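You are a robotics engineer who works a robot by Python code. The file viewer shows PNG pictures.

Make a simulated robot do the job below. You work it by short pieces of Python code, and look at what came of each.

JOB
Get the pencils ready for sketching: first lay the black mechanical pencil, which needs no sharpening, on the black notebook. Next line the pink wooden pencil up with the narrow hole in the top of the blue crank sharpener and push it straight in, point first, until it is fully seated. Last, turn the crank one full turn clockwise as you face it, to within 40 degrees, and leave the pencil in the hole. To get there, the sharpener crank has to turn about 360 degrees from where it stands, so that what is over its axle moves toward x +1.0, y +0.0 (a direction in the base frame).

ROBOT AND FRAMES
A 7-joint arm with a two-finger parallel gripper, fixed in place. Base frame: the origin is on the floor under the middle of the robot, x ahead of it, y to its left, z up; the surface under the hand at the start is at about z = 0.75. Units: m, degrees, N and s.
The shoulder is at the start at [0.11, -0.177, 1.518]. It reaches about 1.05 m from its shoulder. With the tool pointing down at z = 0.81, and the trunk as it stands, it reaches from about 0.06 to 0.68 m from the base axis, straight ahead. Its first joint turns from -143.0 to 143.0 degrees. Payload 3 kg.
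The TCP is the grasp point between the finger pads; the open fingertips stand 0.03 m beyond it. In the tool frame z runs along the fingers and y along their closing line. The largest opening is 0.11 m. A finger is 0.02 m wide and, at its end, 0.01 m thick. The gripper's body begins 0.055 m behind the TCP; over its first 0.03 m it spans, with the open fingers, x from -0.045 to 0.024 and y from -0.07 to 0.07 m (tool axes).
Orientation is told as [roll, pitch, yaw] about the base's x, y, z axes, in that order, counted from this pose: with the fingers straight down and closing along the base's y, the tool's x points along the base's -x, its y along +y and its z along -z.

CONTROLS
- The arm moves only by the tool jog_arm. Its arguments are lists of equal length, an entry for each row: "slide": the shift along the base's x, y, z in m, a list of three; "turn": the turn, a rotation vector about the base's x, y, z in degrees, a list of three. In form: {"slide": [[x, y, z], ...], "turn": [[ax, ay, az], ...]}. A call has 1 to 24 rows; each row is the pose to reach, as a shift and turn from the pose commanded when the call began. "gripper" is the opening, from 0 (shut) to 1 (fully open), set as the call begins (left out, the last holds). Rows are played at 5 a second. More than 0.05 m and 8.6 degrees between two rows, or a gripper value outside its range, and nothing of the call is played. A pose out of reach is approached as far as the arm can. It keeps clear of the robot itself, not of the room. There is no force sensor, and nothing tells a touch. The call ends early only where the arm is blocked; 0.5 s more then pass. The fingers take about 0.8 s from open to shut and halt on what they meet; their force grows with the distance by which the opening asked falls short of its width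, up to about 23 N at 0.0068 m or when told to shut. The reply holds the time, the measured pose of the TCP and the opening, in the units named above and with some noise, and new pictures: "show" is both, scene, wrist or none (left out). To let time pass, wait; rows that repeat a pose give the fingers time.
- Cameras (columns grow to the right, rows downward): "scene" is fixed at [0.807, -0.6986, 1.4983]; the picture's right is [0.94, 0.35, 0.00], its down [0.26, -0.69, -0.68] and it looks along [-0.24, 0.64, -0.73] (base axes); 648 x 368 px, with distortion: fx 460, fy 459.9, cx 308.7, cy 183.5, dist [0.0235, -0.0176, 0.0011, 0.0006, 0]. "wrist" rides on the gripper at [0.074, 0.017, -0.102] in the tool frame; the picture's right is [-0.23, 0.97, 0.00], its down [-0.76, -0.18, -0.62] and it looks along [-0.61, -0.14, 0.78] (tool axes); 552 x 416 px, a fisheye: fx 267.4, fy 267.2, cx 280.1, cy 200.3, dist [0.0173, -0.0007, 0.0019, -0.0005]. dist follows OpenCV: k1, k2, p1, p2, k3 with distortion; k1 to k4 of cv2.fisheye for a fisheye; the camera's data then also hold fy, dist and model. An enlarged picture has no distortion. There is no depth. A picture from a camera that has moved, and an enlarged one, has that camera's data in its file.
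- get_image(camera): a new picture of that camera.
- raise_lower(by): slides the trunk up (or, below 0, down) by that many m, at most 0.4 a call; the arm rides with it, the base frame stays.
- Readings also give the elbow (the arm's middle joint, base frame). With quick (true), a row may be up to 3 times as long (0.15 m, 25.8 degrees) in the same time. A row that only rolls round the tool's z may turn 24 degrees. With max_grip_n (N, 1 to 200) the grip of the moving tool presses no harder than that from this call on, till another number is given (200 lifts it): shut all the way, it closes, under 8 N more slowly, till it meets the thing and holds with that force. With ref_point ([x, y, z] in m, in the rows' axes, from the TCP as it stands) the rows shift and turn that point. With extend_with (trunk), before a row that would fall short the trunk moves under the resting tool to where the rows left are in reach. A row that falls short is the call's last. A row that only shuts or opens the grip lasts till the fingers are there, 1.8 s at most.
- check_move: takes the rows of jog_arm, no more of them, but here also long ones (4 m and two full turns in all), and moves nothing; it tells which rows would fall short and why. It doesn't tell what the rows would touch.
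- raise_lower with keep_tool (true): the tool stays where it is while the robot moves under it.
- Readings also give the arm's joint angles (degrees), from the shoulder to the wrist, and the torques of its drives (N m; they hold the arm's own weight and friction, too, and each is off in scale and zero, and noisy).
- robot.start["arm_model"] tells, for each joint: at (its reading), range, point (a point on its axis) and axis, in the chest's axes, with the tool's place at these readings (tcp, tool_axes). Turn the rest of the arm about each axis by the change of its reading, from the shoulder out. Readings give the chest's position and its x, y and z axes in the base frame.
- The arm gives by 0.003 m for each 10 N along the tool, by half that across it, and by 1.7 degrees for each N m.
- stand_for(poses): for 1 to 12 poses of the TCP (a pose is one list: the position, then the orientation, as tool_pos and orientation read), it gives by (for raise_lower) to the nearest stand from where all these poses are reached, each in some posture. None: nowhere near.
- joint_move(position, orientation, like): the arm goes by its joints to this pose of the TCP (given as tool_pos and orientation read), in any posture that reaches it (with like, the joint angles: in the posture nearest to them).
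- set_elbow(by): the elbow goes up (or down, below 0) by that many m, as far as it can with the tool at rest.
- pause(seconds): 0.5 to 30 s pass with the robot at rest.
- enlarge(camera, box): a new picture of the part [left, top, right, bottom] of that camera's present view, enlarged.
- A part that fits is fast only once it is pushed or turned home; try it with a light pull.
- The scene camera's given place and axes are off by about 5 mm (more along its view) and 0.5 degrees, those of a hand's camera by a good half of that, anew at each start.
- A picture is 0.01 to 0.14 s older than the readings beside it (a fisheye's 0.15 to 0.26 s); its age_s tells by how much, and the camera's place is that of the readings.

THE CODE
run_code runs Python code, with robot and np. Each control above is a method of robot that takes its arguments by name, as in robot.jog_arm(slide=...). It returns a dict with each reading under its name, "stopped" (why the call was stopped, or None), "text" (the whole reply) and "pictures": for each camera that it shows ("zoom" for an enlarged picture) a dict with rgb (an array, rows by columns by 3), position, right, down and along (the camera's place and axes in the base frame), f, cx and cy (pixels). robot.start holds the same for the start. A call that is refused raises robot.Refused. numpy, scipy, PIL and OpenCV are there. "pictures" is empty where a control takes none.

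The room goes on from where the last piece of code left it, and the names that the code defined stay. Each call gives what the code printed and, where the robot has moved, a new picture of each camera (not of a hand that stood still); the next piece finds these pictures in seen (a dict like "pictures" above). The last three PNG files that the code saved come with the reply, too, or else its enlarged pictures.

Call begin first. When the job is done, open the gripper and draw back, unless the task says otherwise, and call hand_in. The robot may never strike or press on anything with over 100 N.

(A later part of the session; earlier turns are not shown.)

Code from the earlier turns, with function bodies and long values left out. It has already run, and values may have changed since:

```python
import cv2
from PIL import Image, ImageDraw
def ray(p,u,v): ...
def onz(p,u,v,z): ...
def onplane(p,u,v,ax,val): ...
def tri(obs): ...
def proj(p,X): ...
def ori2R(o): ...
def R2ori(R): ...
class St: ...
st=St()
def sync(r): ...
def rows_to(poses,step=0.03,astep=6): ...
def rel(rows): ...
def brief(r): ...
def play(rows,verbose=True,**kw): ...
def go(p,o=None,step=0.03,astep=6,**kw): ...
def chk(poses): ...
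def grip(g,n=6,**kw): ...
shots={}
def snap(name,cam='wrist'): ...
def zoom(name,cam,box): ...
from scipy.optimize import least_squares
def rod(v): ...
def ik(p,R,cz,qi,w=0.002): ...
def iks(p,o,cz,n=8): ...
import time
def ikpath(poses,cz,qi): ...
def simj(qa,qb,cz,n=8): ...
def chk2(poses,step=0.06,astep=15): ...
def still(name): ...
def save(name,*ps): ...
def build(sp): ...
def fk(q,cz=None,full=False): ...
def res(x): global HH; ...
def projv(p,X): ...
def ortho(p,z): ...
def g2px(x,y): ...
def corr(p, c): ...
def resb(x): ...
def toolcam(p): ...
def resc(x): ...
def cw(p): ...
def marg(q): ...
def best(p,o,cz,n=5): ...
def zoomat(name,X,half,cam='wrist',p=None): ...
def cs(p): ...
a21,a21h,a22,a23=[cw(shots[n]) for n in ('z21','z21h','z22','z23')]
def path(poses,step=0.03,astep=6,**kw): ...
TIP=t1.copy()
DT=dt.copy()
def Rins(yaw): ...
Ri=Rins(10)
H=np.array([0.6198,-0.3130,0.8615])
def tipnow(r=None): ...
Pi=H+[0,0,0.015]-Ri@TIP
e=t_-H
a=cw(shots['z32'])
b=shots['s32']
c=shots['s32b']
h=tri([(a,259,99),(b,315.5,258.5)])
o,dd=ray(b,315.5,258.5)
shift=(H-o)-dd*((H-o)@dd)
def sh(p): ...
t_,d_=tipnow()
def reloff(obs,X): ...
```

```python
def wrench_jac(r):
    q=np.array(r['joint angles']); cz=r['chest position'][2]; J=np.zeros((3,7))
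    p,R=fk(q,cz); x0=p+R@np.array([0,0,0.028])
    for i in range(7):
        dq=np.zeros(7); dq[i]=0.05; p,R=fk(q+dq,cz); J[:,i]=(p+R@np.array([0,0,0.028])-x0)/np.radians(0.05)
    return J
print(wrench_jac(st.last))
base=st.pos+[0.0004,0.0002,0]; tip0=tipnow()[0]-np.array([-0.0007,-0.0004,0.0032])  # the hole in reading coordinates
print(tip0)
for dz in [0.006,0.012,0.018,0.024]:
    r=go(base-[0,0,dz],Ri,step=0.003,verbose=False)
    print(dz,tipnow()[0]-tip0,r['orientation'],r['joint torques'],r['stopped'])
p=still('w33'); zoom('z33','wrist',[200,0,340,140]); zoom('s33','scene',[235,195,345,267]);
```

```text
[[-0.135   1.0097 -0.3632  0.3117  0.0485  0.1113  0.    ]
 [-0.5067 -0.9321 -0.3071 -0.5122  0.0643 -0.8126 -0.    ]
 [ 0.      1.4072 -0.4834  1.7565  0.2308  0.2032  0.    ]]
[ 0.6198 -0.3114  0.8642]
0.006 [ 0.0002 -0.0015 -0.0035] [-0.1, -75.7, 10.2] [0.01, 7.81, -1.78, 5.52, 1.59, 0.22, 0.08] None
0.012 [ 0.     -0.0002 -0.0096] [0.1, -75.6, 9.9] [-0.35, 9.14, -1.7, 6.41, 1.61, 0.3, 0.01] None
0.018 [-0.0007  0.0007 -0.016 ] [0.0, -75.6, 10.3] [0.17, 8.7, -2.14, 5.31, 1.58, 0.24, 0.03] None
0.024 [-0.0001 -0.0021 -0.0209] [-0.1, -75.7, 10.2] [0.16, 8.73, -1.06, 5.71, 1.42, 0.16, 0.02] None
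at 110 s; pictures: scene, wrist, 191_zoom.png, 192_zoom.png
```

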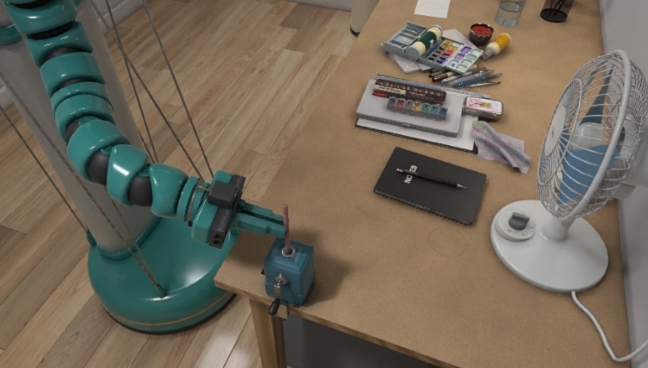

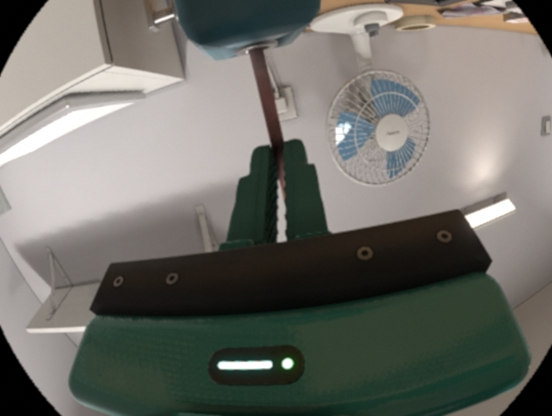

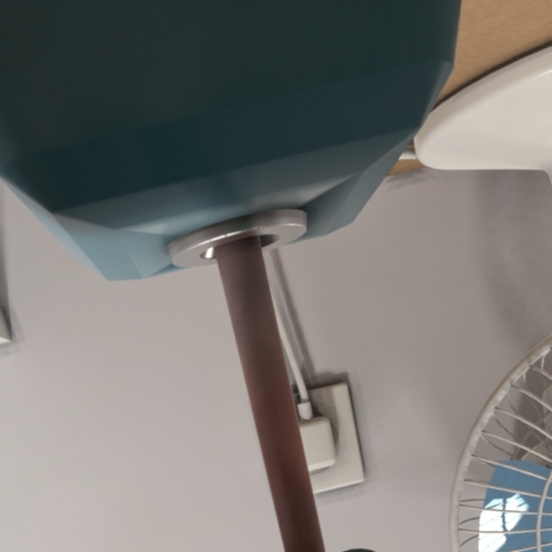

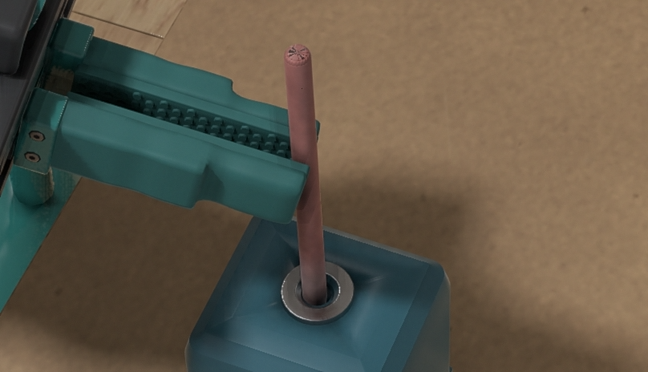

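```python
dz=0.024
while dz<0.066:
    dz+=0.003
    r=go(base-[0,0,dz],Ri,step=0.0015,verbose=False)
    print(round(dz,4),tipnow()[0]-tip0,r['orientation'],r['joint torques'],r['stopped'])
    if r['joint torques'][4]<0.75 or r['stopped']: break
p=still('w34'); print(st.last['joint torques']); zoom('z34','wrist',[190,20,350,180]); zoom('s34','scene',[235,195,345,267]);
```

```text
0.027 [ 0.0009 -0.0013 -0.0252] [-0.2, -75.6, 10.2] [0.77, 7.73, -1.62, 5.61, 1.56, 0.3, 0.07] None
0.03 [-0.0004 -0.0016 -0.0272] [0.1, -75.5, 10.0] [1.41, 9.88, -0.72, 6.41, 1.51, 0.77, 0.03] None
0.033 [-0.0008 -0.0007 -0.0303] [0.0, -75.6, 10.1] [0.9, 8.93, -1.92, 5.61, 1.72, 0.12, 0.01] None
0.036 [-0.0005 -0.0016 -0.0349] [-0.1, -75.6, 10.2] [0.2, 8.82, -1.7, 5.39, 1.5, 0.14, 0.06] None
0.039 [-0.0007 -0.0008 -0.0372] [0.2, -75.6, 9.9] [0.62, 9.04, -2.03, 5.82, 1.59, 0.17, 0.04] None
0.042 [-0.0008 -0.0007 -0.041 ] [-0.2, -75.7, 10.2] [0.75, 8.35, -2.22, 6.18, 1.68, 0.04, 0.02] None
0.045 [ 0.0004 -0.0006 -0.0403] [0.1, -76.1, 10.0] [0.91, -1.4, 3.14, -3.53, -0.2, 0.29, 0.01] None
[0.57, -0.9, 2.94, -4.16, -0.02, 0.21, -0.03]
at 117 s; pictures: scene, wrist, 203_zoom.png, 204_zoom.png
```

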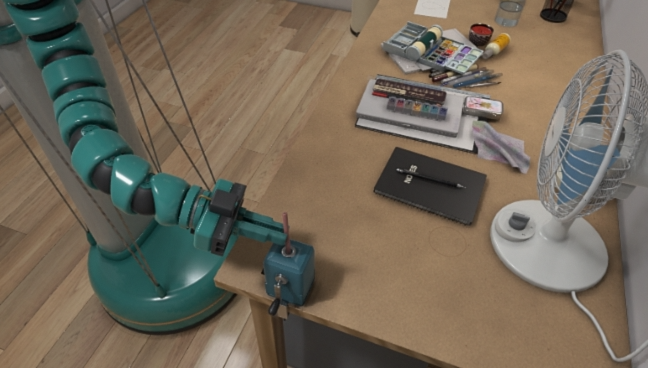

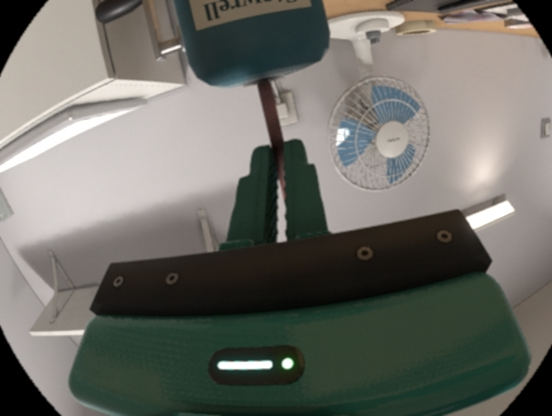

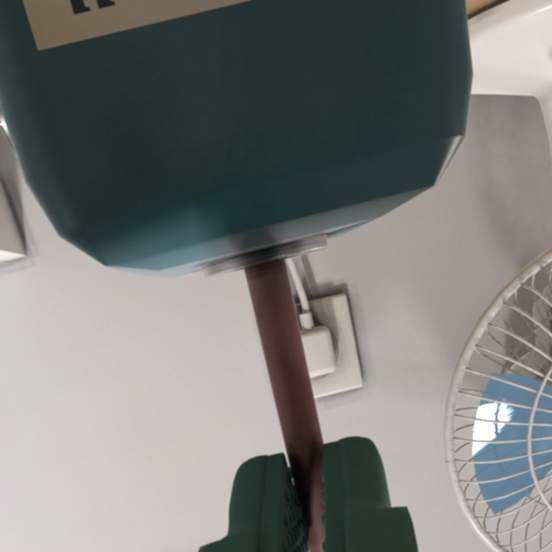

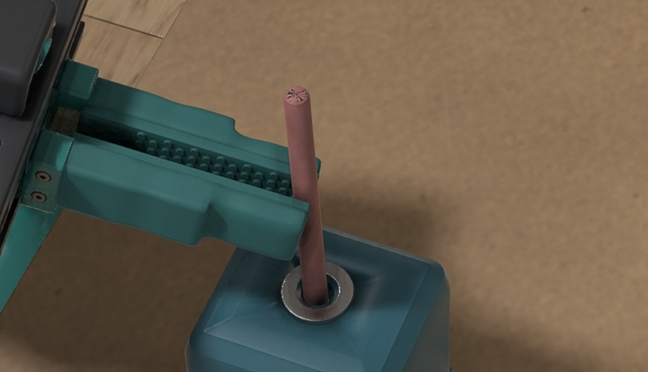

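```python
def Fz(r): 
    t=r['joint torques']; return np.round([(8.7-t[1])/1.4,(5.8-t[3])/1.7,(1.58-t[4])/0.23],1)
for k in range(6):
    dz+=0.001
    r=go(base-[0,0,dz],Ri,step=0.0005,verbose=False)
    print(round(dz,4),tipnow()[0]-tip0,r['orientation'],r['joint torques'],Fz(r),r['stopped'],r['grip_width'])
    if Fz(r).mean()>15 or r['stopped']: break
p=still('w35'); print(Fz(st.last)); zoom('z35','wrist',[190,20,350,180]); zoom('s35','scene',[235,195,345,267]);
```

```text
0.046 [ 0.0005 -0.001  -0.0403] [0.1, -76.2, 9.8] [0.76, -4.23, 3.52, -6.15, -0.57, 0.31, 0.0] [9.2 7.  9.3] None 0.0061
0.047 [ 0.0006 -0.0012 -0.0403] [0.1, -76.3, 9.8] [0.39, -3.22, 3.8, -6.76, -0.54, 0.4, -0.02] [8.5 7.4 9.2] None 0.0061
0.048 [-0.0008 -0.0009 -0.0407] [0.0, -76.4, 10.1] [0.89, -8.88, 6.15, -11.91, -1.42, 0.46, 0.01] [12.6 10.4 13. ] None 0.006
0.049 [ 0.     -0.0017 -0.0417] [0.1, -76.5, 10.0] [0.59, -8.87, 6.12, -12.77, -1.39, 0.29, -0.01] [12.6 10.9 12.9] None 0.0064
0.05 [ 0.001  -0.0015 -0.0423] [0.1, -76.5, 10.0] [0.57, -7.68, 6.57, -11.48, -1.41, 0.55, 0.02] [11.7 10.2 13. ] None 0.0064
0.051 [ 0.0006 -0.0022 -0.0433] [0.1, -76.5, 10.0] [1.29, -8.14, 6.57, -10.83, -1.45, 0.74, -0.01] [12.   9.8 13.2] None 0.0064
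[11.8 10.1 12.9]
at 122 s; pictures: scene, wrist, 214_zoom.png, 215_zoom.png
```

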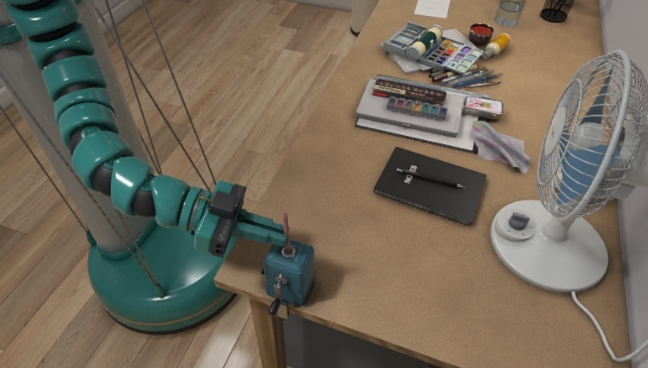

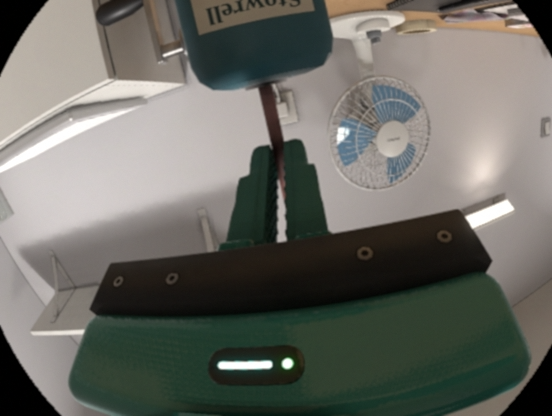

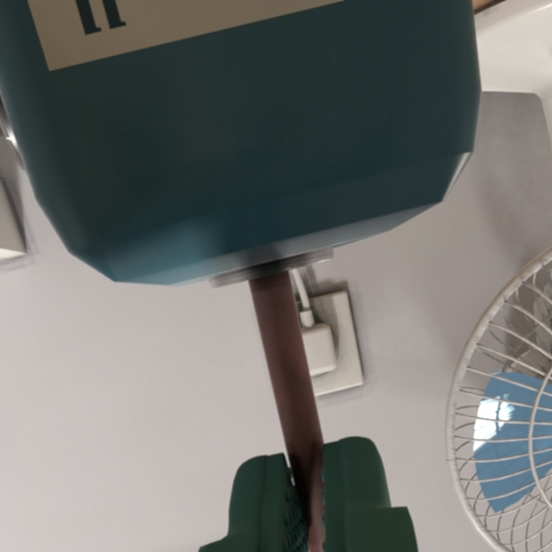

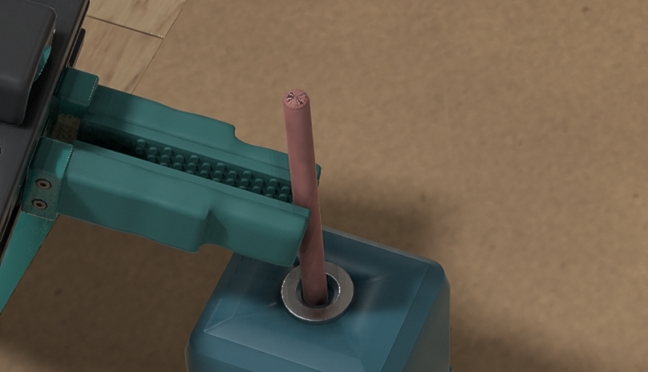

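```python
def track(A,B,u,v,h=14,m=60,hx=None):
    hx=hx or h
    A=A['rgb'].astype(np.float32); B=B['rgb'].astype(np.float32)
    T=A[v-h:v+h+1,u-hx:u+hx+1]; v0=max(0,v-h-m); u0=max(0,u-hx-m)
    c=cv2.matchTemplate(B[v0:v+h+m+1,u0:u+hx+m+1],T,cv2.TM_CCOEFF_NORMED); _,mx,_,(a,b)=cv2.minMaxLoc(c)
    da=0.5*(c[b,a-1]-c[b,a+1])/(c[b,a-1]-2*mx+c[b,a+1]); db=0.5*(c[b-1,a]-c[b+1,a])/(c[b-1,a]-2*mx+c[b+1,a])
    return np.round([u0+a+da+hx-u,v0+b+db+h-v,mx],2)
for n in ['s33','s35']:
    print(n,'top',track(shots['s34'],shots[n],297,97),'finger near',track(shots['s34'],shots[n],285,200,12),'finger far',track(shots['s34'],shots[n],265,150,14), 'ring',track(shots['s34'],shots[n],340,300,14))
c=sh(shots['s34']); X=H+[0,0,0.098]
print('px per mm top',[ (projv(c,X+e)-projv(c,X)).round(2) for e in np.eye(3)*0.001])
X=H+[0,0,0.05]
print('px per mm fing',[ (projv(c,X+e)-projv(c,X)).round(2) for e in np.eye(3)*0.001])
```

```text
s33 top [  0.99 -41.74   0.93] finger near [ -1.41 -37.86   0.99] finger far [  0.21 -38.12   0.99] ring [-0.03 -0.05  0.97]
s35 top [-0.35  3.21  0.91] finger near [-0.11  6.42  0.98] finger far [1.99 6.94 0.99] ring [-0.03 -0.01  0.99]
px per mm top [array([3.2 , 0.95]), array([ 1.32, -2.52]), array([-0.12, -2.18])]
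px per mm fing [array([3.05, 0.94]), array([ 1.25, -2.49]), array([-0.11, -1.98])]
at 122 s; pictures: none, as the robot has not moved
```

```python
for k in range(9):
    dz-=0.001
    r=go(base-[0,0,dz],Ri,step=0.0005,verbose=False)
    z=zoom('tmp','scene',[235,195,345,267])
    print(round(dz,4),tipnow()[0]-tip0,r['joint torques'][4],Fz(r),'top',track(shots['s34'],z,297,97),'fing',track(shots['s34'],z,285,200,12))
    if Fz(r)[2]<-2 or r['stopped']: break
save('a',z)
```

```text
0.05 [ 0.0008 -0.0021 -0.0432] -1.55 [12.6 10.7 13.6] top [-0.34  3.08  0.93] fing [-0.04  6.32  0.99]
0.049 [ 0.0007 -0.0022 -0.0433] -0.88 [ 9.4  8.  10.7] top [0.31 3.11 0.93] fing [0.93 6.65 0.98]
0.048 [ 0.0002 -0.0023 -0.0433] -0.33 [7.4 6.1 8.3] top [-1.04  2.41  0.91] fing [-0.39  6.16  0.99]
0.047 [-0.0009 -0.0015 -0.0425] 0.08 [6.4 5.3 6.5] top [0.43 0.38 0.86] fing [0.79 4.89 0.99]
0.046 [-0.0008 -0.0015 -0.0424] 0.49 [3.7 3.6 4.7] top [1.44 0.84 0.92] fing [1.13 4.96 1.  ]
0.045 [-0.0003 -0.0018 -0.0438] 0.83 [2.4 2.2 3.3] top [2.57 1.17 0.91] fing [1.74 5.23 0.99]
0.044 [-0.001  -0.0021 -0.0438] 1.46 [-0.6 -0.4  0.5] top [1.63 1.06 0.92] fing [0.39 4.94 0.99]
0.043 [-0.0006 -0.0008 -0.0423] 1.6 [-0.4  0.1 -0.1] top [ 2.79 -0.96  0.95] fing [1.31 3.09 0.99]
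0.042 [-0.0001 -0.0027 -0.0392] 1.55 [-0.3  0.2  0.1] top [ 1.34 -5.89  0.92] fing [ 0.35 -1.27  0.99]
at 129 s; pictures: scene, wrist, a.png
```

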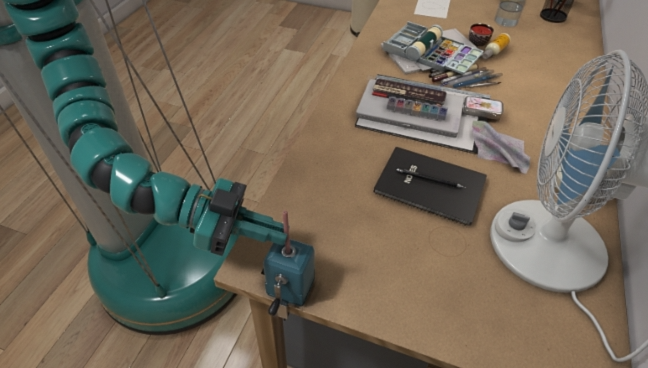

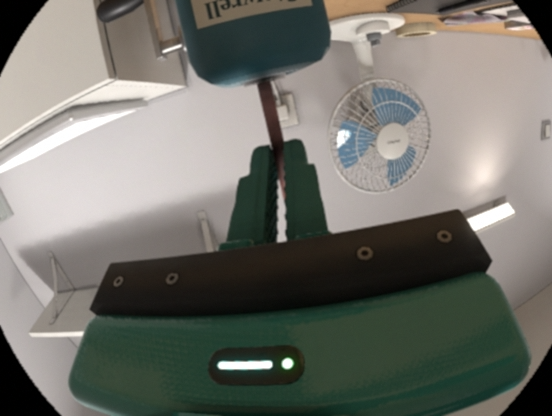

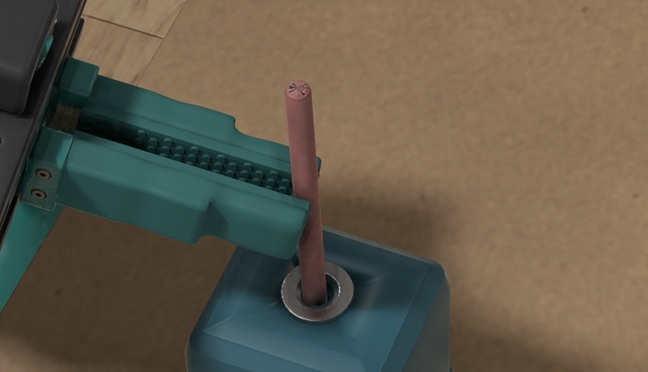

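```python
im=shots['z21h']['rgb'][220:400,105:285].astype(np.float32)
im=(np.clip(im/90,0,1)**0.55*255).astype(np.uint8)
a=cw(shots['z21h'])
Hc=onz(a,195,304,0.8615); print(Hc,a['position'])
big=cv2.resize(im,None,fx=5,fy=5,interpolation=cv2.INTER_CUBIC); big2=big.copy()
for dep,col in [(0.003,(255,0,0)),(0.02,(255,255,0)),(0.04,(0,255,0)),(0.05,(255,0,255))]:
    th=np.linspace(0,2*np.pi,60); P=Hc+np.stack([0.0047*np.cos(th),0.0047*np.sin(th),-dep+0*th],1)
    uv=(projv(a,P)-[105,220]+0.5)*5
    cv2.polylines(big2,[uv.astype(np.int32)],True,col,1)
save('a',big,big2)
```

```text
[ 0.6198 -0.3134  0.8615] [ 0.5887 -0.3057  1.0524]
at 129 s; pictures: a.png
```

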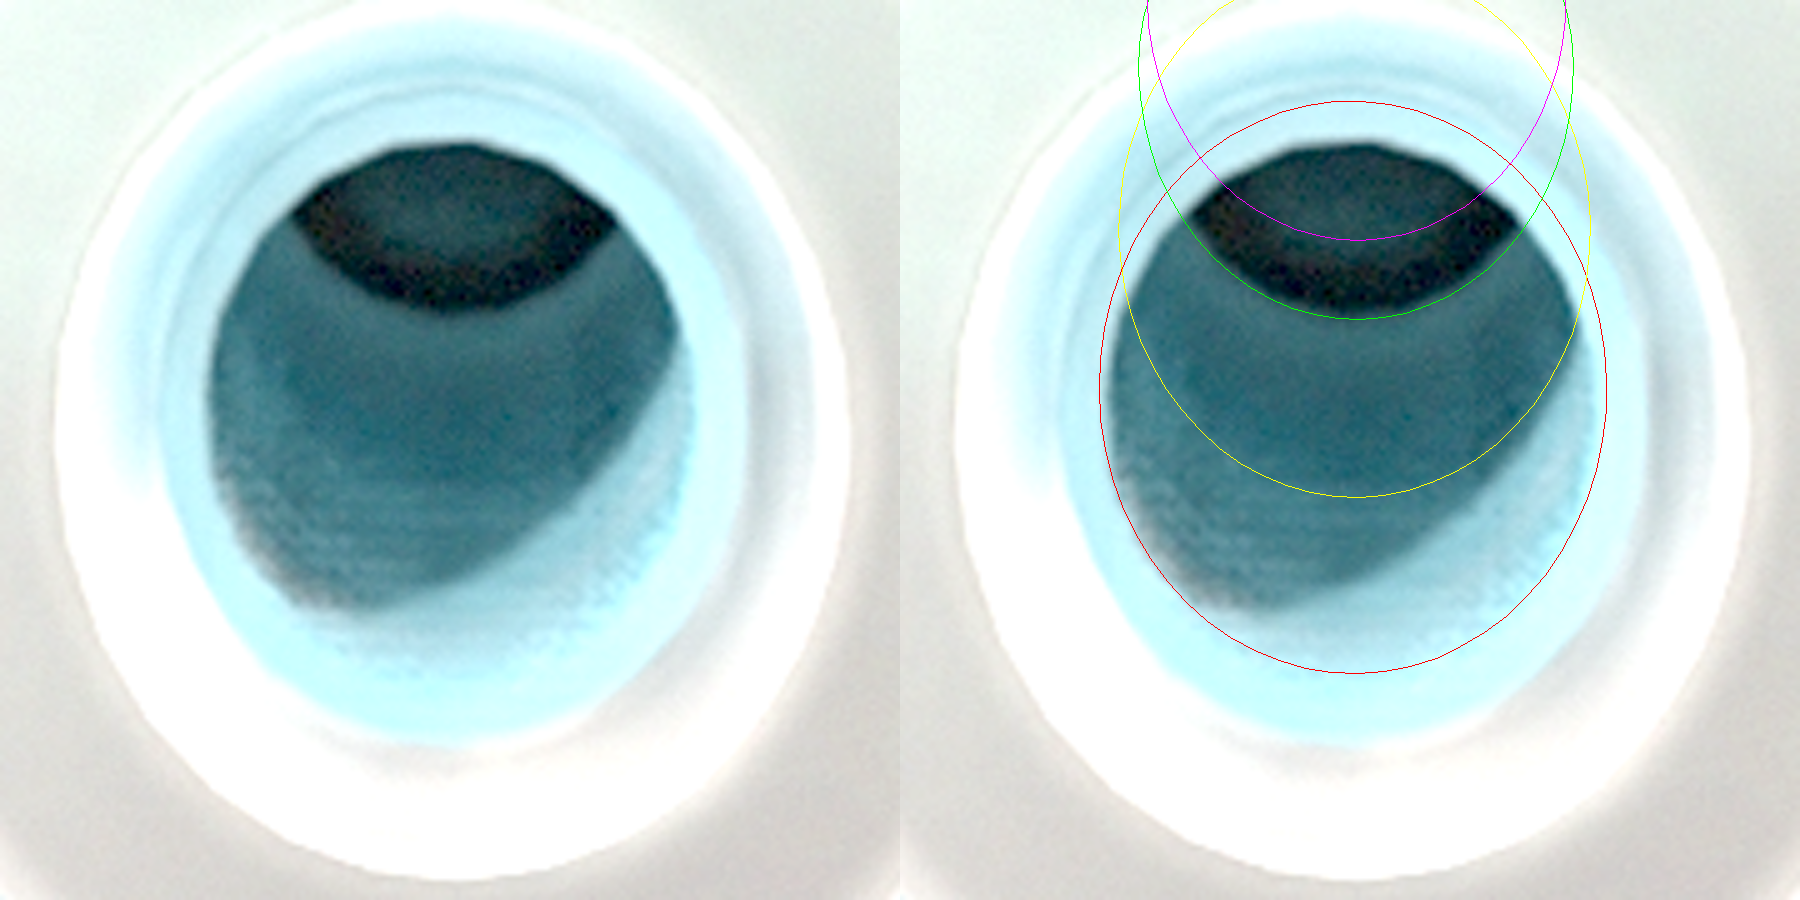

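```python
for dzz in [0.044,0.046,0.048,0.050,0.047,0.045]:
    dz=dzz
    r=go(base-[0,0,dz],Ri,step=0.001,verbose=False)
    z=zoom('tmp','scene',[235,195,345,267])
    print(round(dz,4),tipnow()[0]-tip0,r['joint torques'][4],Fz(r),'top',track(shots['s34'],z,297,97),'fing',track(shots['s34'],z,285,200,12))
grip(0.11,n=5); grip(0.3,n=5)
z=zoom('s36','scene',[235,195,345,267]); print(track(shots['s34'],z,297,97))
zoom('z36','wrist',[190,20,350,180])
save('a',z); save('b',shots['z36'])
```

```text
0.044 [-0.0013 -0.0019 -0.0417] 1.61 [-0.1 -0.3 -0.1] top [ 0.89 -1.7   0.93] fing [0.22 2.61 0.98]
0.046 [ 0.0001 -0.0014 -0.044 ] 0.5 [5.3 4.  4.7] top [1.81 1.33 0.91] fing [0.86 5.36 0.99]
0.048 [ 0.0004 -0.0011 -0.044 ] 0.06 [7.3 5.5 6.6] top [ 0.76 -0.85  0.96] fing [0.33 4.05 0.99]
0.05 [ 0.0007 -0.0012 -0.0441] -0.99 [10.2  9.1 11.2] top [-1.04  1.65  0.92] fing [-0.55  5.83  0.99]
0.047 [ 0.0006 -0.0015 -0.0441] -0.06 [5.3 5.1 7.1] top [0.89 1.71 0.94] fing [0.69 5.99 0.99]
0.045 [ 0.0002 -0.001  -0.0441] 0.78 [3.4 2.6 3.5] top [3.18 0.12 0.95] fing [2.08 4.8  0.99]
t 134.8 pos [0.5911, -0.3173, 0.9093] ori [2.0, -75.8, 8.1] w 0.0123 q [44.5, -1.5, -3.1, 21.7, 71.9, -17.8, -89.0] tq [0.57, 8.75, -2.05, 5.84, 1.6, 0.1, 0.02] elb [0.1967, -0.2279, 1.0042] stopped: None
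t 136.4 pos [0.5906, -0.3176, 0.9094] ori [0.3, -75.7, 9.8] w 0.0336 q [44.5, -1.6, -3.0, 21.7, 72.1, -17.8, -89.5] tq [0.37, 8.68, -2.18, 5.68, 1.62, 0.11, 0.01] elb [0.1966, -0.225, 1.0048] stopped: None
[-0.9   4.98  0.95]
at 136 s; pictures: scene, wrist, a.png, b.png
```

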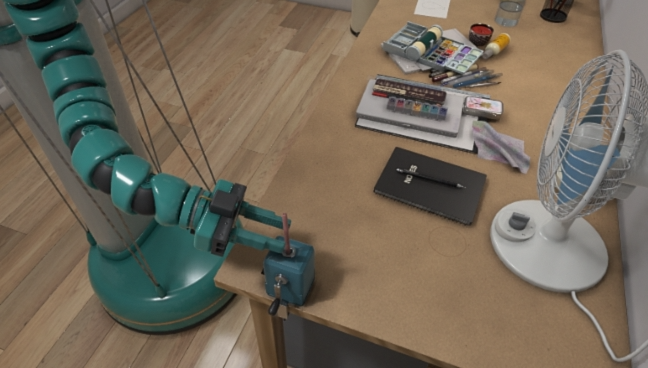

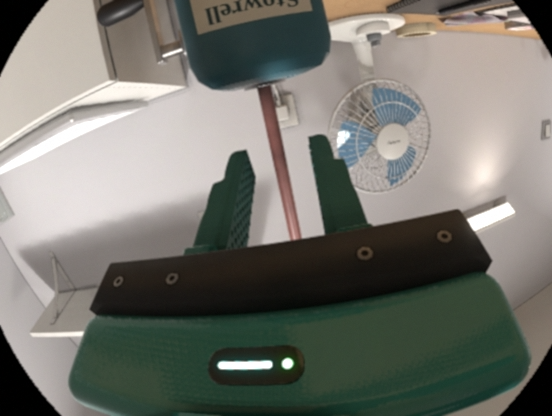

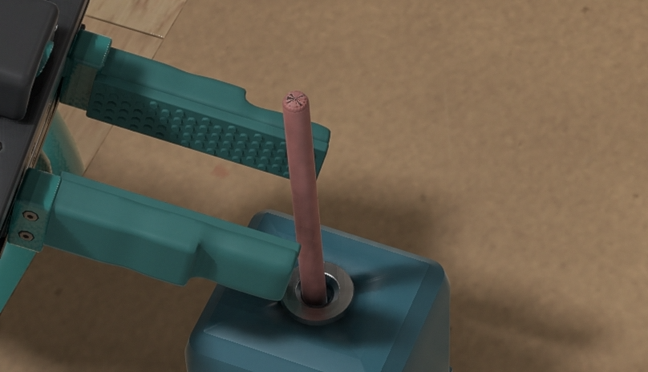

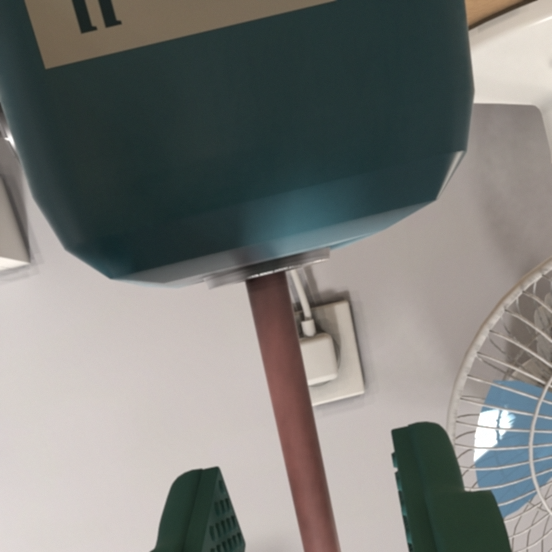

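```python
go(st.pos+np.array([-0.05,-0.009,0.0]),Ri,step=0.01)
AXL=np.array([0.6202,-0.386,0.8275]); RAD=0.0365
def Rcr(b,t):
    b=np.radians(b); t=np.radians(t); u=np.array([np.sin(b),0,-np.cos(b)]); y=np.array([0,1.,0])
    zt=np.cos(t)*u+np.sin(t)*y; xt=np.sin(t)*u-np.cos(t)*y; return np.stack([xt,np.cross(zt,xt),zt],1)
def knob(a): # a: degrees turned clockwise (seen from -y) from straight down
    a=np.radians(a); return AXL+RAD*np.array([-np.sin(a),0,-np.cos(a)])
t0=time.time()
for cz in [1.47,1.38,1.3]:
    for b in [0,30,60,80]:
        R=Rcr(b,22); out=[]
        s=iks(knob(0)-R[:,2]*0.015,R,cz,3); s=[x for x in s if x[0]<1e-3]
        if not s: print(cz,b,'X'); continue
        q=max(s,key=lambda x:marg(x[1]))[1]
        for a in [0,90,180,270]:
            q,e=ik(knob(a)-R[:,2]*0.015,R,cz,q); out.append((round(float(e),3),int(marg(q))))
        print(cz,b,R2ori(R).round(0),out,q.round(0))
print(time.time()-t0)
```

```text
t 138.0 pos [0.54, -0.3265, 0.9113] ori [0.4, -75.7, 9.7] w 0.0336 q [49.4, -3.4, -0.8, 23.3, 75.9, -19.6, -89.8] tq [0.87, 6.65, -0.58, 5.26, 1.79, 0.12, 0.0] elb [0.1573, -0.2228, 1.0023] stopped: None
1.47 0 X
1.47 30 [-32. -19. 101.] [(0.0, 26), (0.0, 14), (0.0, 16), (0.0, 27)] [  57.   25.  -13.  -10. -126.   12.    6.]
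1.47 60 [-62. -11. 109.] [(0.0, 41), (0.0, 22), (0.0, 21), (0.0, 39)] [  73.   19.  -14.   -7. -101.   15.  -41.]
1.47 80 X
1.38 0 [  0. -22.  90.] [(0.0, 35), (0.0, 14), (0.0, 18), (0.0, 36)] [  50.   25.  -13.   -1.   13.  -27. -118.]
1.38 30 [-32. -19. 101.] [(0.0, 26), (0.0, 30), (0.0, 28), (0.0, 32)] [  15.   10.   18.   16.   64.  -28. -125.]
1.38 60 [-62. -11. 109.] [(0.0, 33), (0.0, 34), (0.0, 31), (0.0, 36)] [ 16.   6.  18.  15. -85.  20.  21.]
1.38 80 [-81.  -4. 112.] [(0.0, 49), (0.0, 44), (0.0, 40), (0.0, 45)] [ 21.   7.  13.  11. -62.  21. -17.]
1.3 0 [  0. -22.  90.] [(0.0, 17), (0.0, 1), (0.0, 4), (0.0, 23)] [  -6.   29.   24.   -4.   17.  -29. -136.]
1.3 30 X
1.3 60 [-62. -11. 109.] [(0.0, 34), (0.0, 30), (0.0, 32), (0.0, 35)] [ 23.   6.  18.  20. -92.  21.  40.]
1.3 80 [-81.  -4. 112.] [(0.0, 12), (0.006, 0), (0.016, 0), (0.0, 6)] [103.  23. -33. -13. -74.  18. -66.]
7.634048938751221
at 138 s; pictures: scene, wrist
```

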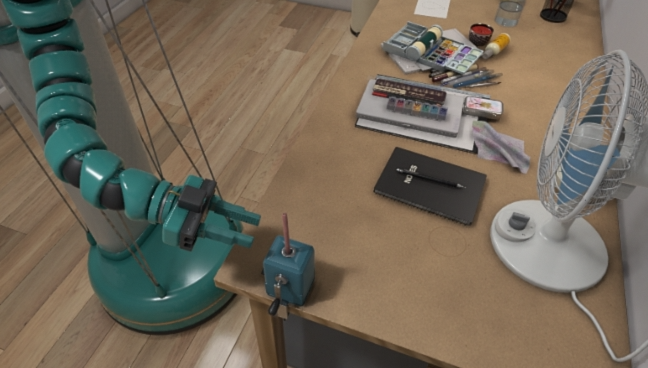

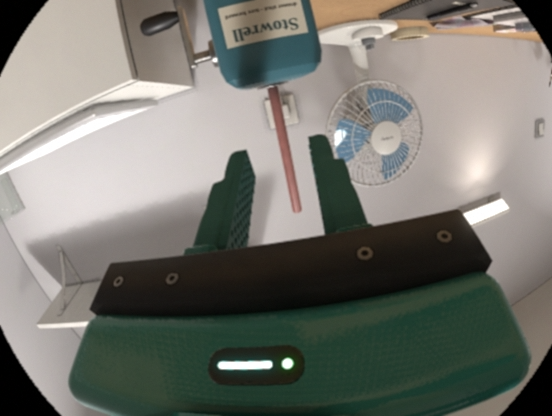

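```python
Rc=Rcr(70,20)@np.diag([-1,-1,1.]); print(R2ori(Rc),Rc)
AXL=np.array([0.6202,-0.3875,0.8275])
def tcp_for(a,back=0): return knob(a)-Rc[:,2]*(0.016+back)
print(tcp_for(0),tcp_for(0,0.05))
route=[([0.53,-0.41,0.91],Ri),([0.54,-0.42,0.88],Rc),(tcp_for(0,0.05),Rc)]
circ=[(tcp_for(a),Rc) for a in range(0,361,45)]
chk2(route+circ,step=0.08,astep=15)
for cz in [1.47,1.42,1.38]:
    print(cz); ikpath(route+circ[::2],cz,st.last['joint angles'])
```

```text
[ 71.1183   6.7177 -71.1183] [[-0.3214  0.342   0.883 ]
 [ 0.9397 -0.      0.342 ]
 [ 0.117   0.9397 -0.3214]]
[ 0.6061 -0.393   0.7961] [ 0.5619 -0.4101  0.8122]
19 every row is in reach
1.47
[ 0.53 -0.41  0.91] [  0. -75.  10.] 0.0 [ 52.   0.   5.  20.  87. -21. -91.]
[ 0.54 -0.42  0.88] [ 71.   7. -71.] 0.0 [ 48.   4.   7.  16.  89. -24.  -2.]
[ 0.562 -0.41   0.812] [ 71.   7. -71.] 0.0 [ 49.   7.   4.   8.  89. -23. -23.]
[ 0.606 -0.393  0.796] [ 71.   7. -71.] 0.0 [ 58.  12.  -3.   1.  85. -21. -41.]
[ 0.57  -0.393  0.833] [ 71.   7. -71.] 0.0 [ 59.   5.  -2.  12.  73. -24. -14.]
[ 0.606 -0.393  0.869] [ 71.   7. -71.] 0.0 [ 54.   6.  -2.  14.  72. -23.  -5.]
[ 0.643 -0.393  0.833] [ 71.   7. -71.] 0.0 [ 57.  10.  -5.   6.  77. -20. -24.]
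[ 0.606 -0.393  0.796] [ 71.   7. -71.] 0.0 [ 59.  12.  -4.   0.  85. -21. -41.]
1.42
[ 0.53 -0.41  0.91] [  0. -75.  10.] 0.0 [ 50.  -1.   7.  24.  87. -20. -79.]
[ 0.54 -0.42  0.88] [ 71.   7. -71.] 0.0 [ 45.   3.  11.  19.  93. -23.   9.]
[ 0.562 -0.41   0.812] [ 71.   7. -71.] 0.0 [ 43.   5.   7.  14.  91. -23.  -7.]
[ 0.606 -0.393  0.796] [ 71.   7. -71.] 0.0 [ 45.   7.   2.  11.  85. -22. -12.]
[ 0.57  -0.393  0.833] [ 71.   7. -71.] 0.0 [ 47.   4.   4.  17.  83. -23.   0.]
[ 0.606 -0.393  0.869] [ 71.   7. -71.] 0.0 [ 43.   4.   4.  18.  81. -22.   9.]
[ 0.643 -0.393  0.833] [ 71.   7. -71.] 0.0 [ 41.   7.   3.  13.  83. -21.  -4.]
[ 0.606 -0.393  0.796] [ 71.   7. -71.] 0.0 [ 46.   7.   2.  11.  84. -22. -12.]
1.38
[ 0.53 -0.41  0.91] [  0. -75.  10.] 0.0 [ 51.  -1.   9.  26.  85. -20. -70.]
[ 0.54 -0.42  0.88] [ 71.   7. -71.] 0.0 [ 45.   2.  13.  22.  94. -23.  18.]
[ 0.562 -0.41   0.812] [ 71.   7. -71.] 0.0 [ 44.   4.   8.  17.  89. -23.   4.]
[ 0.606 -0.393  0.796] [ 71.   7. -71.] 0.0 [ 43.   5.   4.  15.  84. -22.  -0.]
[ 0.57  -0.393  0.833] [ 71.   7. -71.] 0.0 [ 44.   3.   7.  19.  85. -23.  10.]
[ 0.606 -0.393  0.869] [ 71.   7. -71.] 0.0 [ 41.   4.   7.  20.  82. -22.  18.]
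[ 0.643 -0.393  0.833] [ 71.   7. -71.] 0.0 [ 38.   6.   5.  16.  83. -21.   8.]
[ 0.606 -0.393  0.796] [ 71.   7. -71.] 0.0 [ 42.   5.   4.  15.  84. -22.  -0.]
at 138 s; pictures: scene, wrist
```

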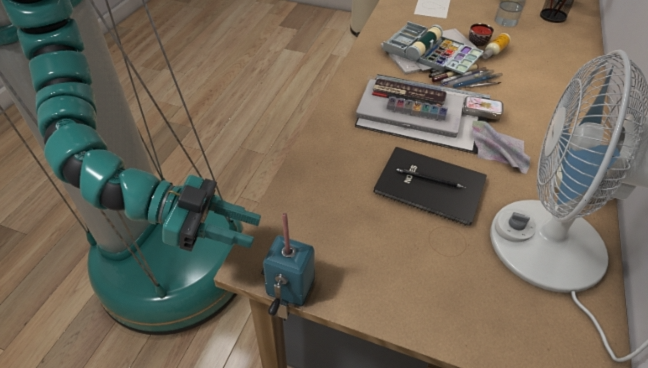

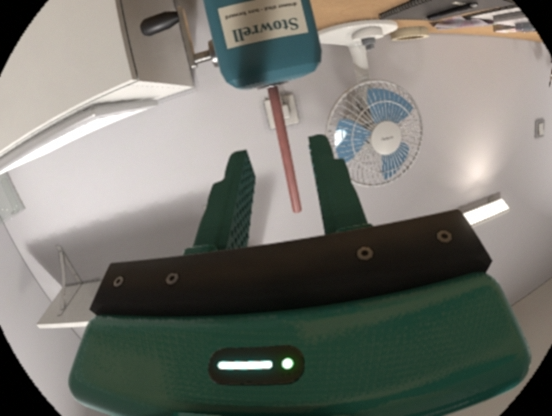

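```python
path(route[:1])
r=robot.raise_lower(by=-0.04,keep_tool=True); brief(r); st.last=r
path(route[1:],step=0.02)
p=still('w40'); print(p['tool_pos'],p['orientation'],st.last['joint torques'])
zoomat('z40',knob(0)+[0,0.012,0.015],70,p=p); zoom('s40','scene',[200,235,340,335]);
```

```text
t 139.2 pos [0.5305, -0.4092, 0.9103] ori [0.3, -75.8, 10.0] w 0.0336 q [56.8, -0.1, 1.8, 20.6, 81.4, -22.1, -92.7] tq [-0.19, 9.62, -0.41, 5.2, 1.78, 0.03, 0.13] elb [0.1622, -0.2879, 1.0074] stopped: None
t 140.5 pos [0.5306, -0.4092, 0.9099] ori [0.3, -75.7, 9.8] w 0.0336 q [56.1, -0.8, 2.7, 23.2, 79.4, -22.3, -83.1] tq [0.51, 9.41, -0.55, 5.32, 1.95, 0.25, 0.06] elb [0.1575, -0.2874, 0.9778] stopped: None
t 144.9 pos [0.5632, -0.408, 0.812] ori [71.2, 6.5, -71.2] w 0.0336 q [61.4, 4.8, -2.2, 13.7, 71.1, -24.7, -10.2] tq [0.44, 12.22, -1.96, 3.23, 1.83, -0.13, 0.04] elb [0.2204, -0.3367, 0.9718] stopped: None
[0.5635, -0.4076, 0.8119] [71.1, 6.6, -71.3] [0.25, 11.43, -2.49, 4.54, 1.87, -0.19, 0.04]
at 145 s; pictures: scene, wrist, 262_zoom.png, 263_zoom.png
```

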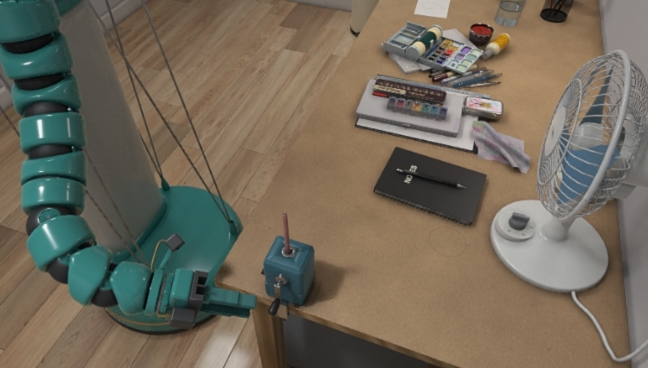

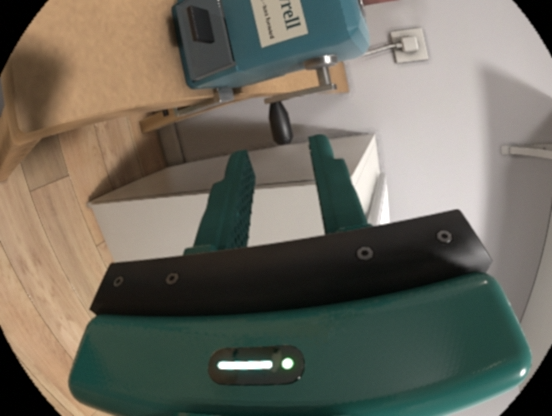

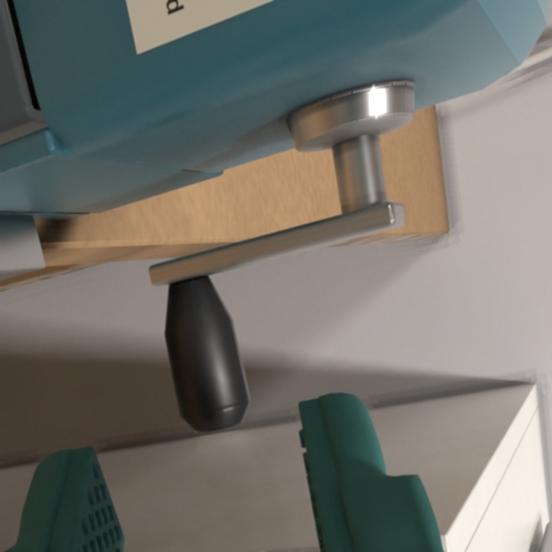

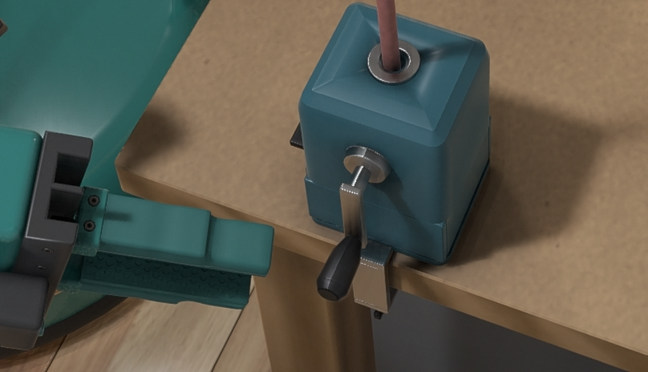

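```python
a=cw(shots['z40']); b=sh(shots['s40'])
for nm,uv in dict(root=(187,279),wide1=(199,330),wide2=(213,402),end=(217,426),axle=(364,210),axle_in=(356,140),l=(165,337),r=(235,324)).items():
    print(nm,onplane(a,*uv,0,0.6202))
for nm,uv in dict(end=(327,293),armtop=(351,188)).items():
    print(nm,onplane(b,*uv,0,0.6202),onplane(b,*uv,1,-0.3955 if nm=='end' else -0.364))
print(tri([(a,217,426),(b,327,293),(a22,55,268),(a23,619-552,298),(a21,124,319)]))
# the crank arm's direction, seen from above
print(onz(a21,124,319,0.791),onz(a21,190,325,0.8275),onz(a21,229,314,0.8275))
# the body's heading
print(onz(a21,225,194,0.858),onz(a21,430,133,0.858),onz(a21,464,390,0.858))
```

```text
root [ 0.6202 -0.366   0.791 ]
wide1 [ 0.6202 -0.3757  0.7913]
wide2 [ 0.6202 -0.3898  0.7911]
end [ 0.6202 -0.3947  0.7908]
axle [ 0.6202 -0.3624  0.827 ]
axle_in [ 0.6202 -0.3513  0.8274]
l [ 0.6202 -0.3755  0.7836]
r [ 0.6202 -0.3761  0.7991]
end [ 0.6202 -0.3967  0.7977] [ 0.6195 -0.3955  0.795 ]
armtop [ 0.6202 -0.3652  0.8362] [ 0.6196 -0.364   0.8339]
(array([ 0.6185, -0.3944,  0.7915]), [0.0002, 0.0004, 0.0006, 0.001, 0.0014])
[ 0.6183 -0.396   0.791 ] [ 0.6202 -0.3647  0.8275] [ 0.6201 -0.3522  0.8275]
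[ 0.5915 -0.338   0.858 ] [ 0.5912 -0.289   0.858 ] [ 0.6485 -0.2889  0.858 ]
at 145 s; pictures: none, as the robot has not moved
```

```python
AXL=np.array([0.6198,-0.3880,0.8272]); RAD=0.036
go(tcp_for(0,0.02),Rc,step=0.01)
go(tcp_for(0,0.0),Rc,step=0.005)
p=still('w41'); print(np.array(p['tool_pos'])-tcp_for(0),st.last['joint torques'])
zoom('z41','wrist',[210,70,370,230]); zoom('s41','scene',[225,255,335,335]);
```

```text
t 146.5 pos [0.5901, -0.3993, 0.8014] ori [71.1, 6.6, -71.3] w 0.0336 q [60.2, 6.0, -3.6, 11.7, 70.7, -23.2, -13.7] tq [0.06, 12.4, -2.99, 4.53, 1.69, -0.17, 0.12] elb [0.2395, -0.343, 0.9763] stopped: None
t 147.8 pos [0.6074, -0.3938, 0.7972] ori [71.0, 6.7, -71.3] w 0.0336 q [59.9, 6.9, -4.5, 10.1, 70.9, -22.2, -16.6] tq [0.11, 13.91, -3.03, 4.39, 1.7, -0.13, 0.0] elb [0.2543, -0.3432, 0.9801] stopped: None
[ 0.0016 -0.0001  0.0005] [0.05, 12.17, -3.1, 4.49, 1.6, -0.18, 0.08]
at 148 s; pictures: scene, wrist, 269_zoom.png, 270_zoom.png
```

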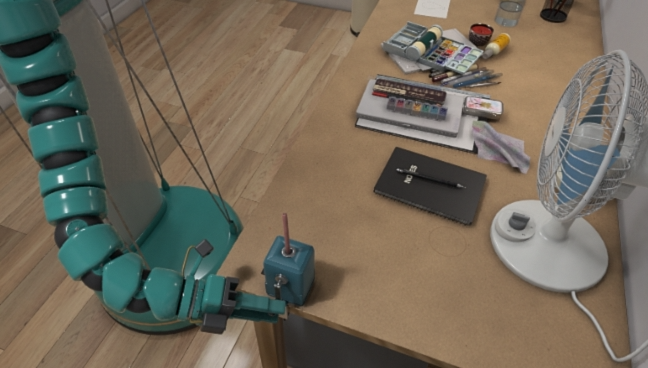

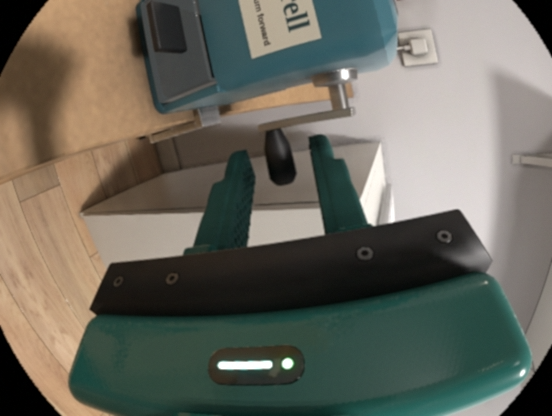

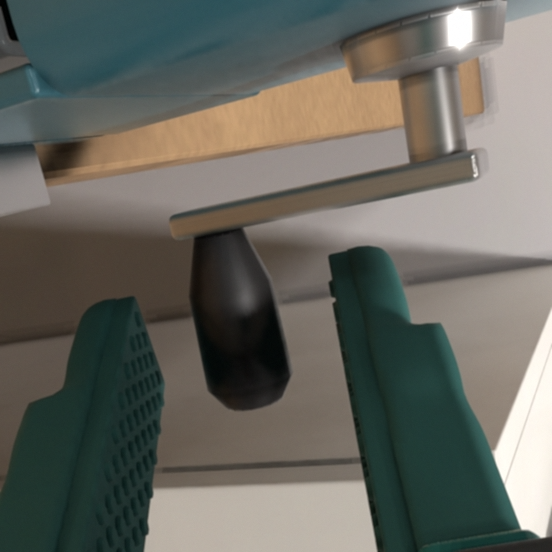

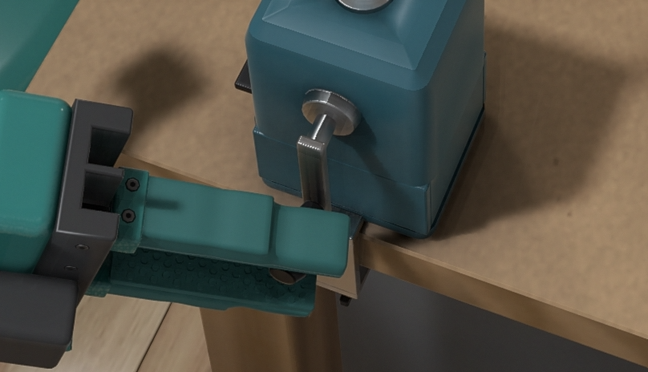

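```python
AXL[1]=-0.3865
go(tcp_for(0),Rc)
r=grip(0,n=6,max_grip_n=14)
tq0=np.array(r['joint torques'])
zoom('z42','wrist',[210,70,370,230])
def turn(a0,a1,da=5):
    n=int(np.ceil(abs(a1-a0)/da)); r=play([(tcp_for(a),Rc) for a in np.linspace(a0,a1,n+1)[1:]],verbose=False)
    print(a1,'err',np.array(r['tool_pos'])-tcp_for(a1),'ori',r['orientation'],'w',r['grip_width'],'tq',r['joint torques'],r['stopped'])
    return r
turn(0,10,3); turn(10,30,4)
p=still('w43'); zoom('z43','wrist',[210,70,370,230]); zoom('s43','scene',[225,245,335,325]);
```

```text
t 148.7 pos [0.6061, -0.3921, 0.7961] ori [71.1, 6.7, -71.3] w 0.0336 q [59.8, 6.8, -4.5, 10.2, 70.8, -22.2, -16.5] tq [0.29, 13.44, -3.56, 4.55, 1.66, -0.28, 0.03] elb [0.2557, -0.3415, 0.9788] stopped: None
t 151.1 pos [0.6066, -0.3921, 0.7972] ori [71.1, 6.9, -71.3] w 0.0139 q [59.8, 6.9, -4.5, 10.1, 70.9, -22.2, -16.4] tq [1.3, 8.02, 1.35, 0.21, 0.85, 0.98, 0.07] elb [0.2542, -0.3413, 0.9784] stopped: None
10 err [ 0.0024 -0.0004 -0.0001] ori [71.1, 7.0, -71.4] w 0.0139 tq [0.89, 2.37, 1.56, -1.82, 0.46, -0.1, -0.03] None
30 err [ 0.0029 -0.0004  0.0004] ori [71.0, 6.8, -71.4] w 0.0139 tq [1.16, 5.44, 2.93, 1.12, 0.92, -0.49, 0.04] None
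at 154 s; pictures: scene, wrist, 274_zoom.png, 279_zoom.png, 280_zoom.png
```

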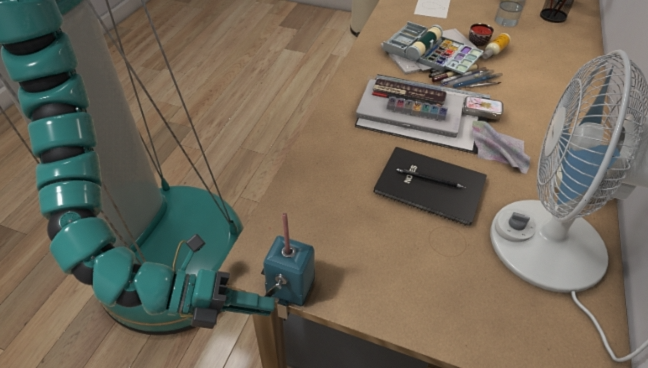

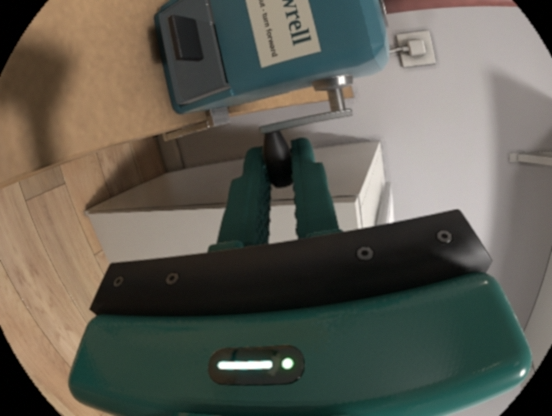

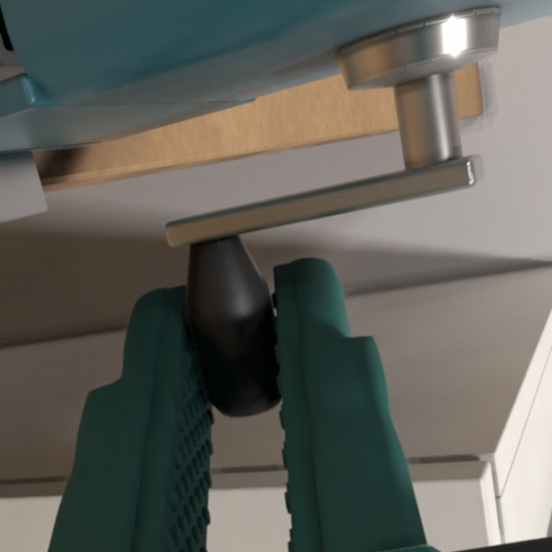

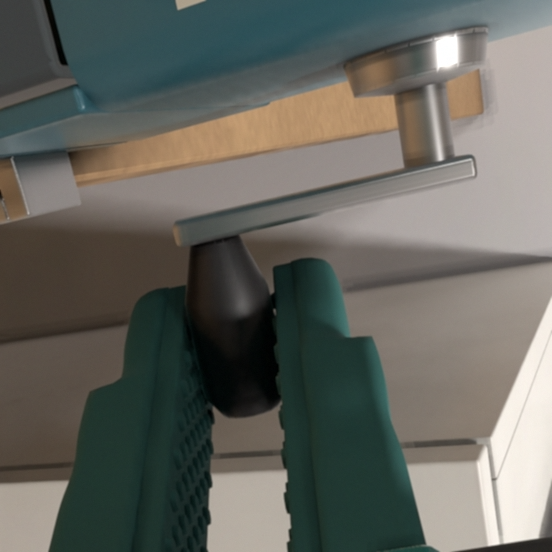

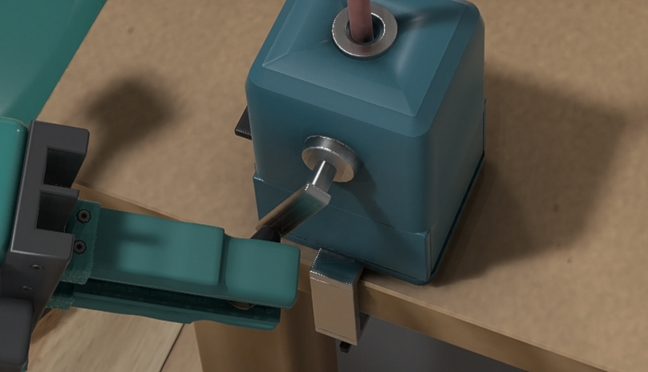

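```python
AXL[2]+=0.0005
ang=30
for a1 in [60,90,120,150,180]:
    r=turn(ang,a1,5); ang=a1
    t=r['joint torques']
    if r['stopped'] or abs(t[4]-1.7)>3.5 or abs(t[0])>8 or r['grip_width']<0.012: break
    if a1==90: zoom('s44','scene',[215,235,335,325])
p=still('w45'); zoom('z45','wrist',[190,60,370,240]); zoom('s45','scene',[215,225,335,315]);
```

```text
60 err [-0.0005 -0.     -0.0011] ori [70.8, 6.9, -71.4] w 0.0137 tq [-0.56, 8.33, -7.36, 3.06, 2.39, -2.63, 0.03] None
90 err [-0.0006  0.0004 -0.0002] ori [70.8, 6.9, -71.4] w 0.0137 tq [-0.37, 14.0, -8.66, 6.74, 2.82, -0.43, 0.01] None
120 err [ 0.    -0.     0.001] ori [70.9, 6.8, -71.4] w 0.0135 tq [-1.17, 13.16, -6.55, 5.87, 2.51, -0.74, 0.09] None
150 err [ 0.0001  0.0008 -0.0019] ori [70.8, 7.1, -71.3] w 0.0143 tq [0.04, 14.94, -6.35, 7.81, 3.02, -0.03, 0.05] None
180 err [-0.0009  0.0006 -0.0003] ori [70.9, 7.0, -71.2] w 0.0142 tq [0.33, 14.61, -3.93, 5.49, 2.02, 1.0, 0.03] None
at 162 s; pictures: scene, wrist, 284_zoom.png, 290_zoom.png, 291_zoom.png
```

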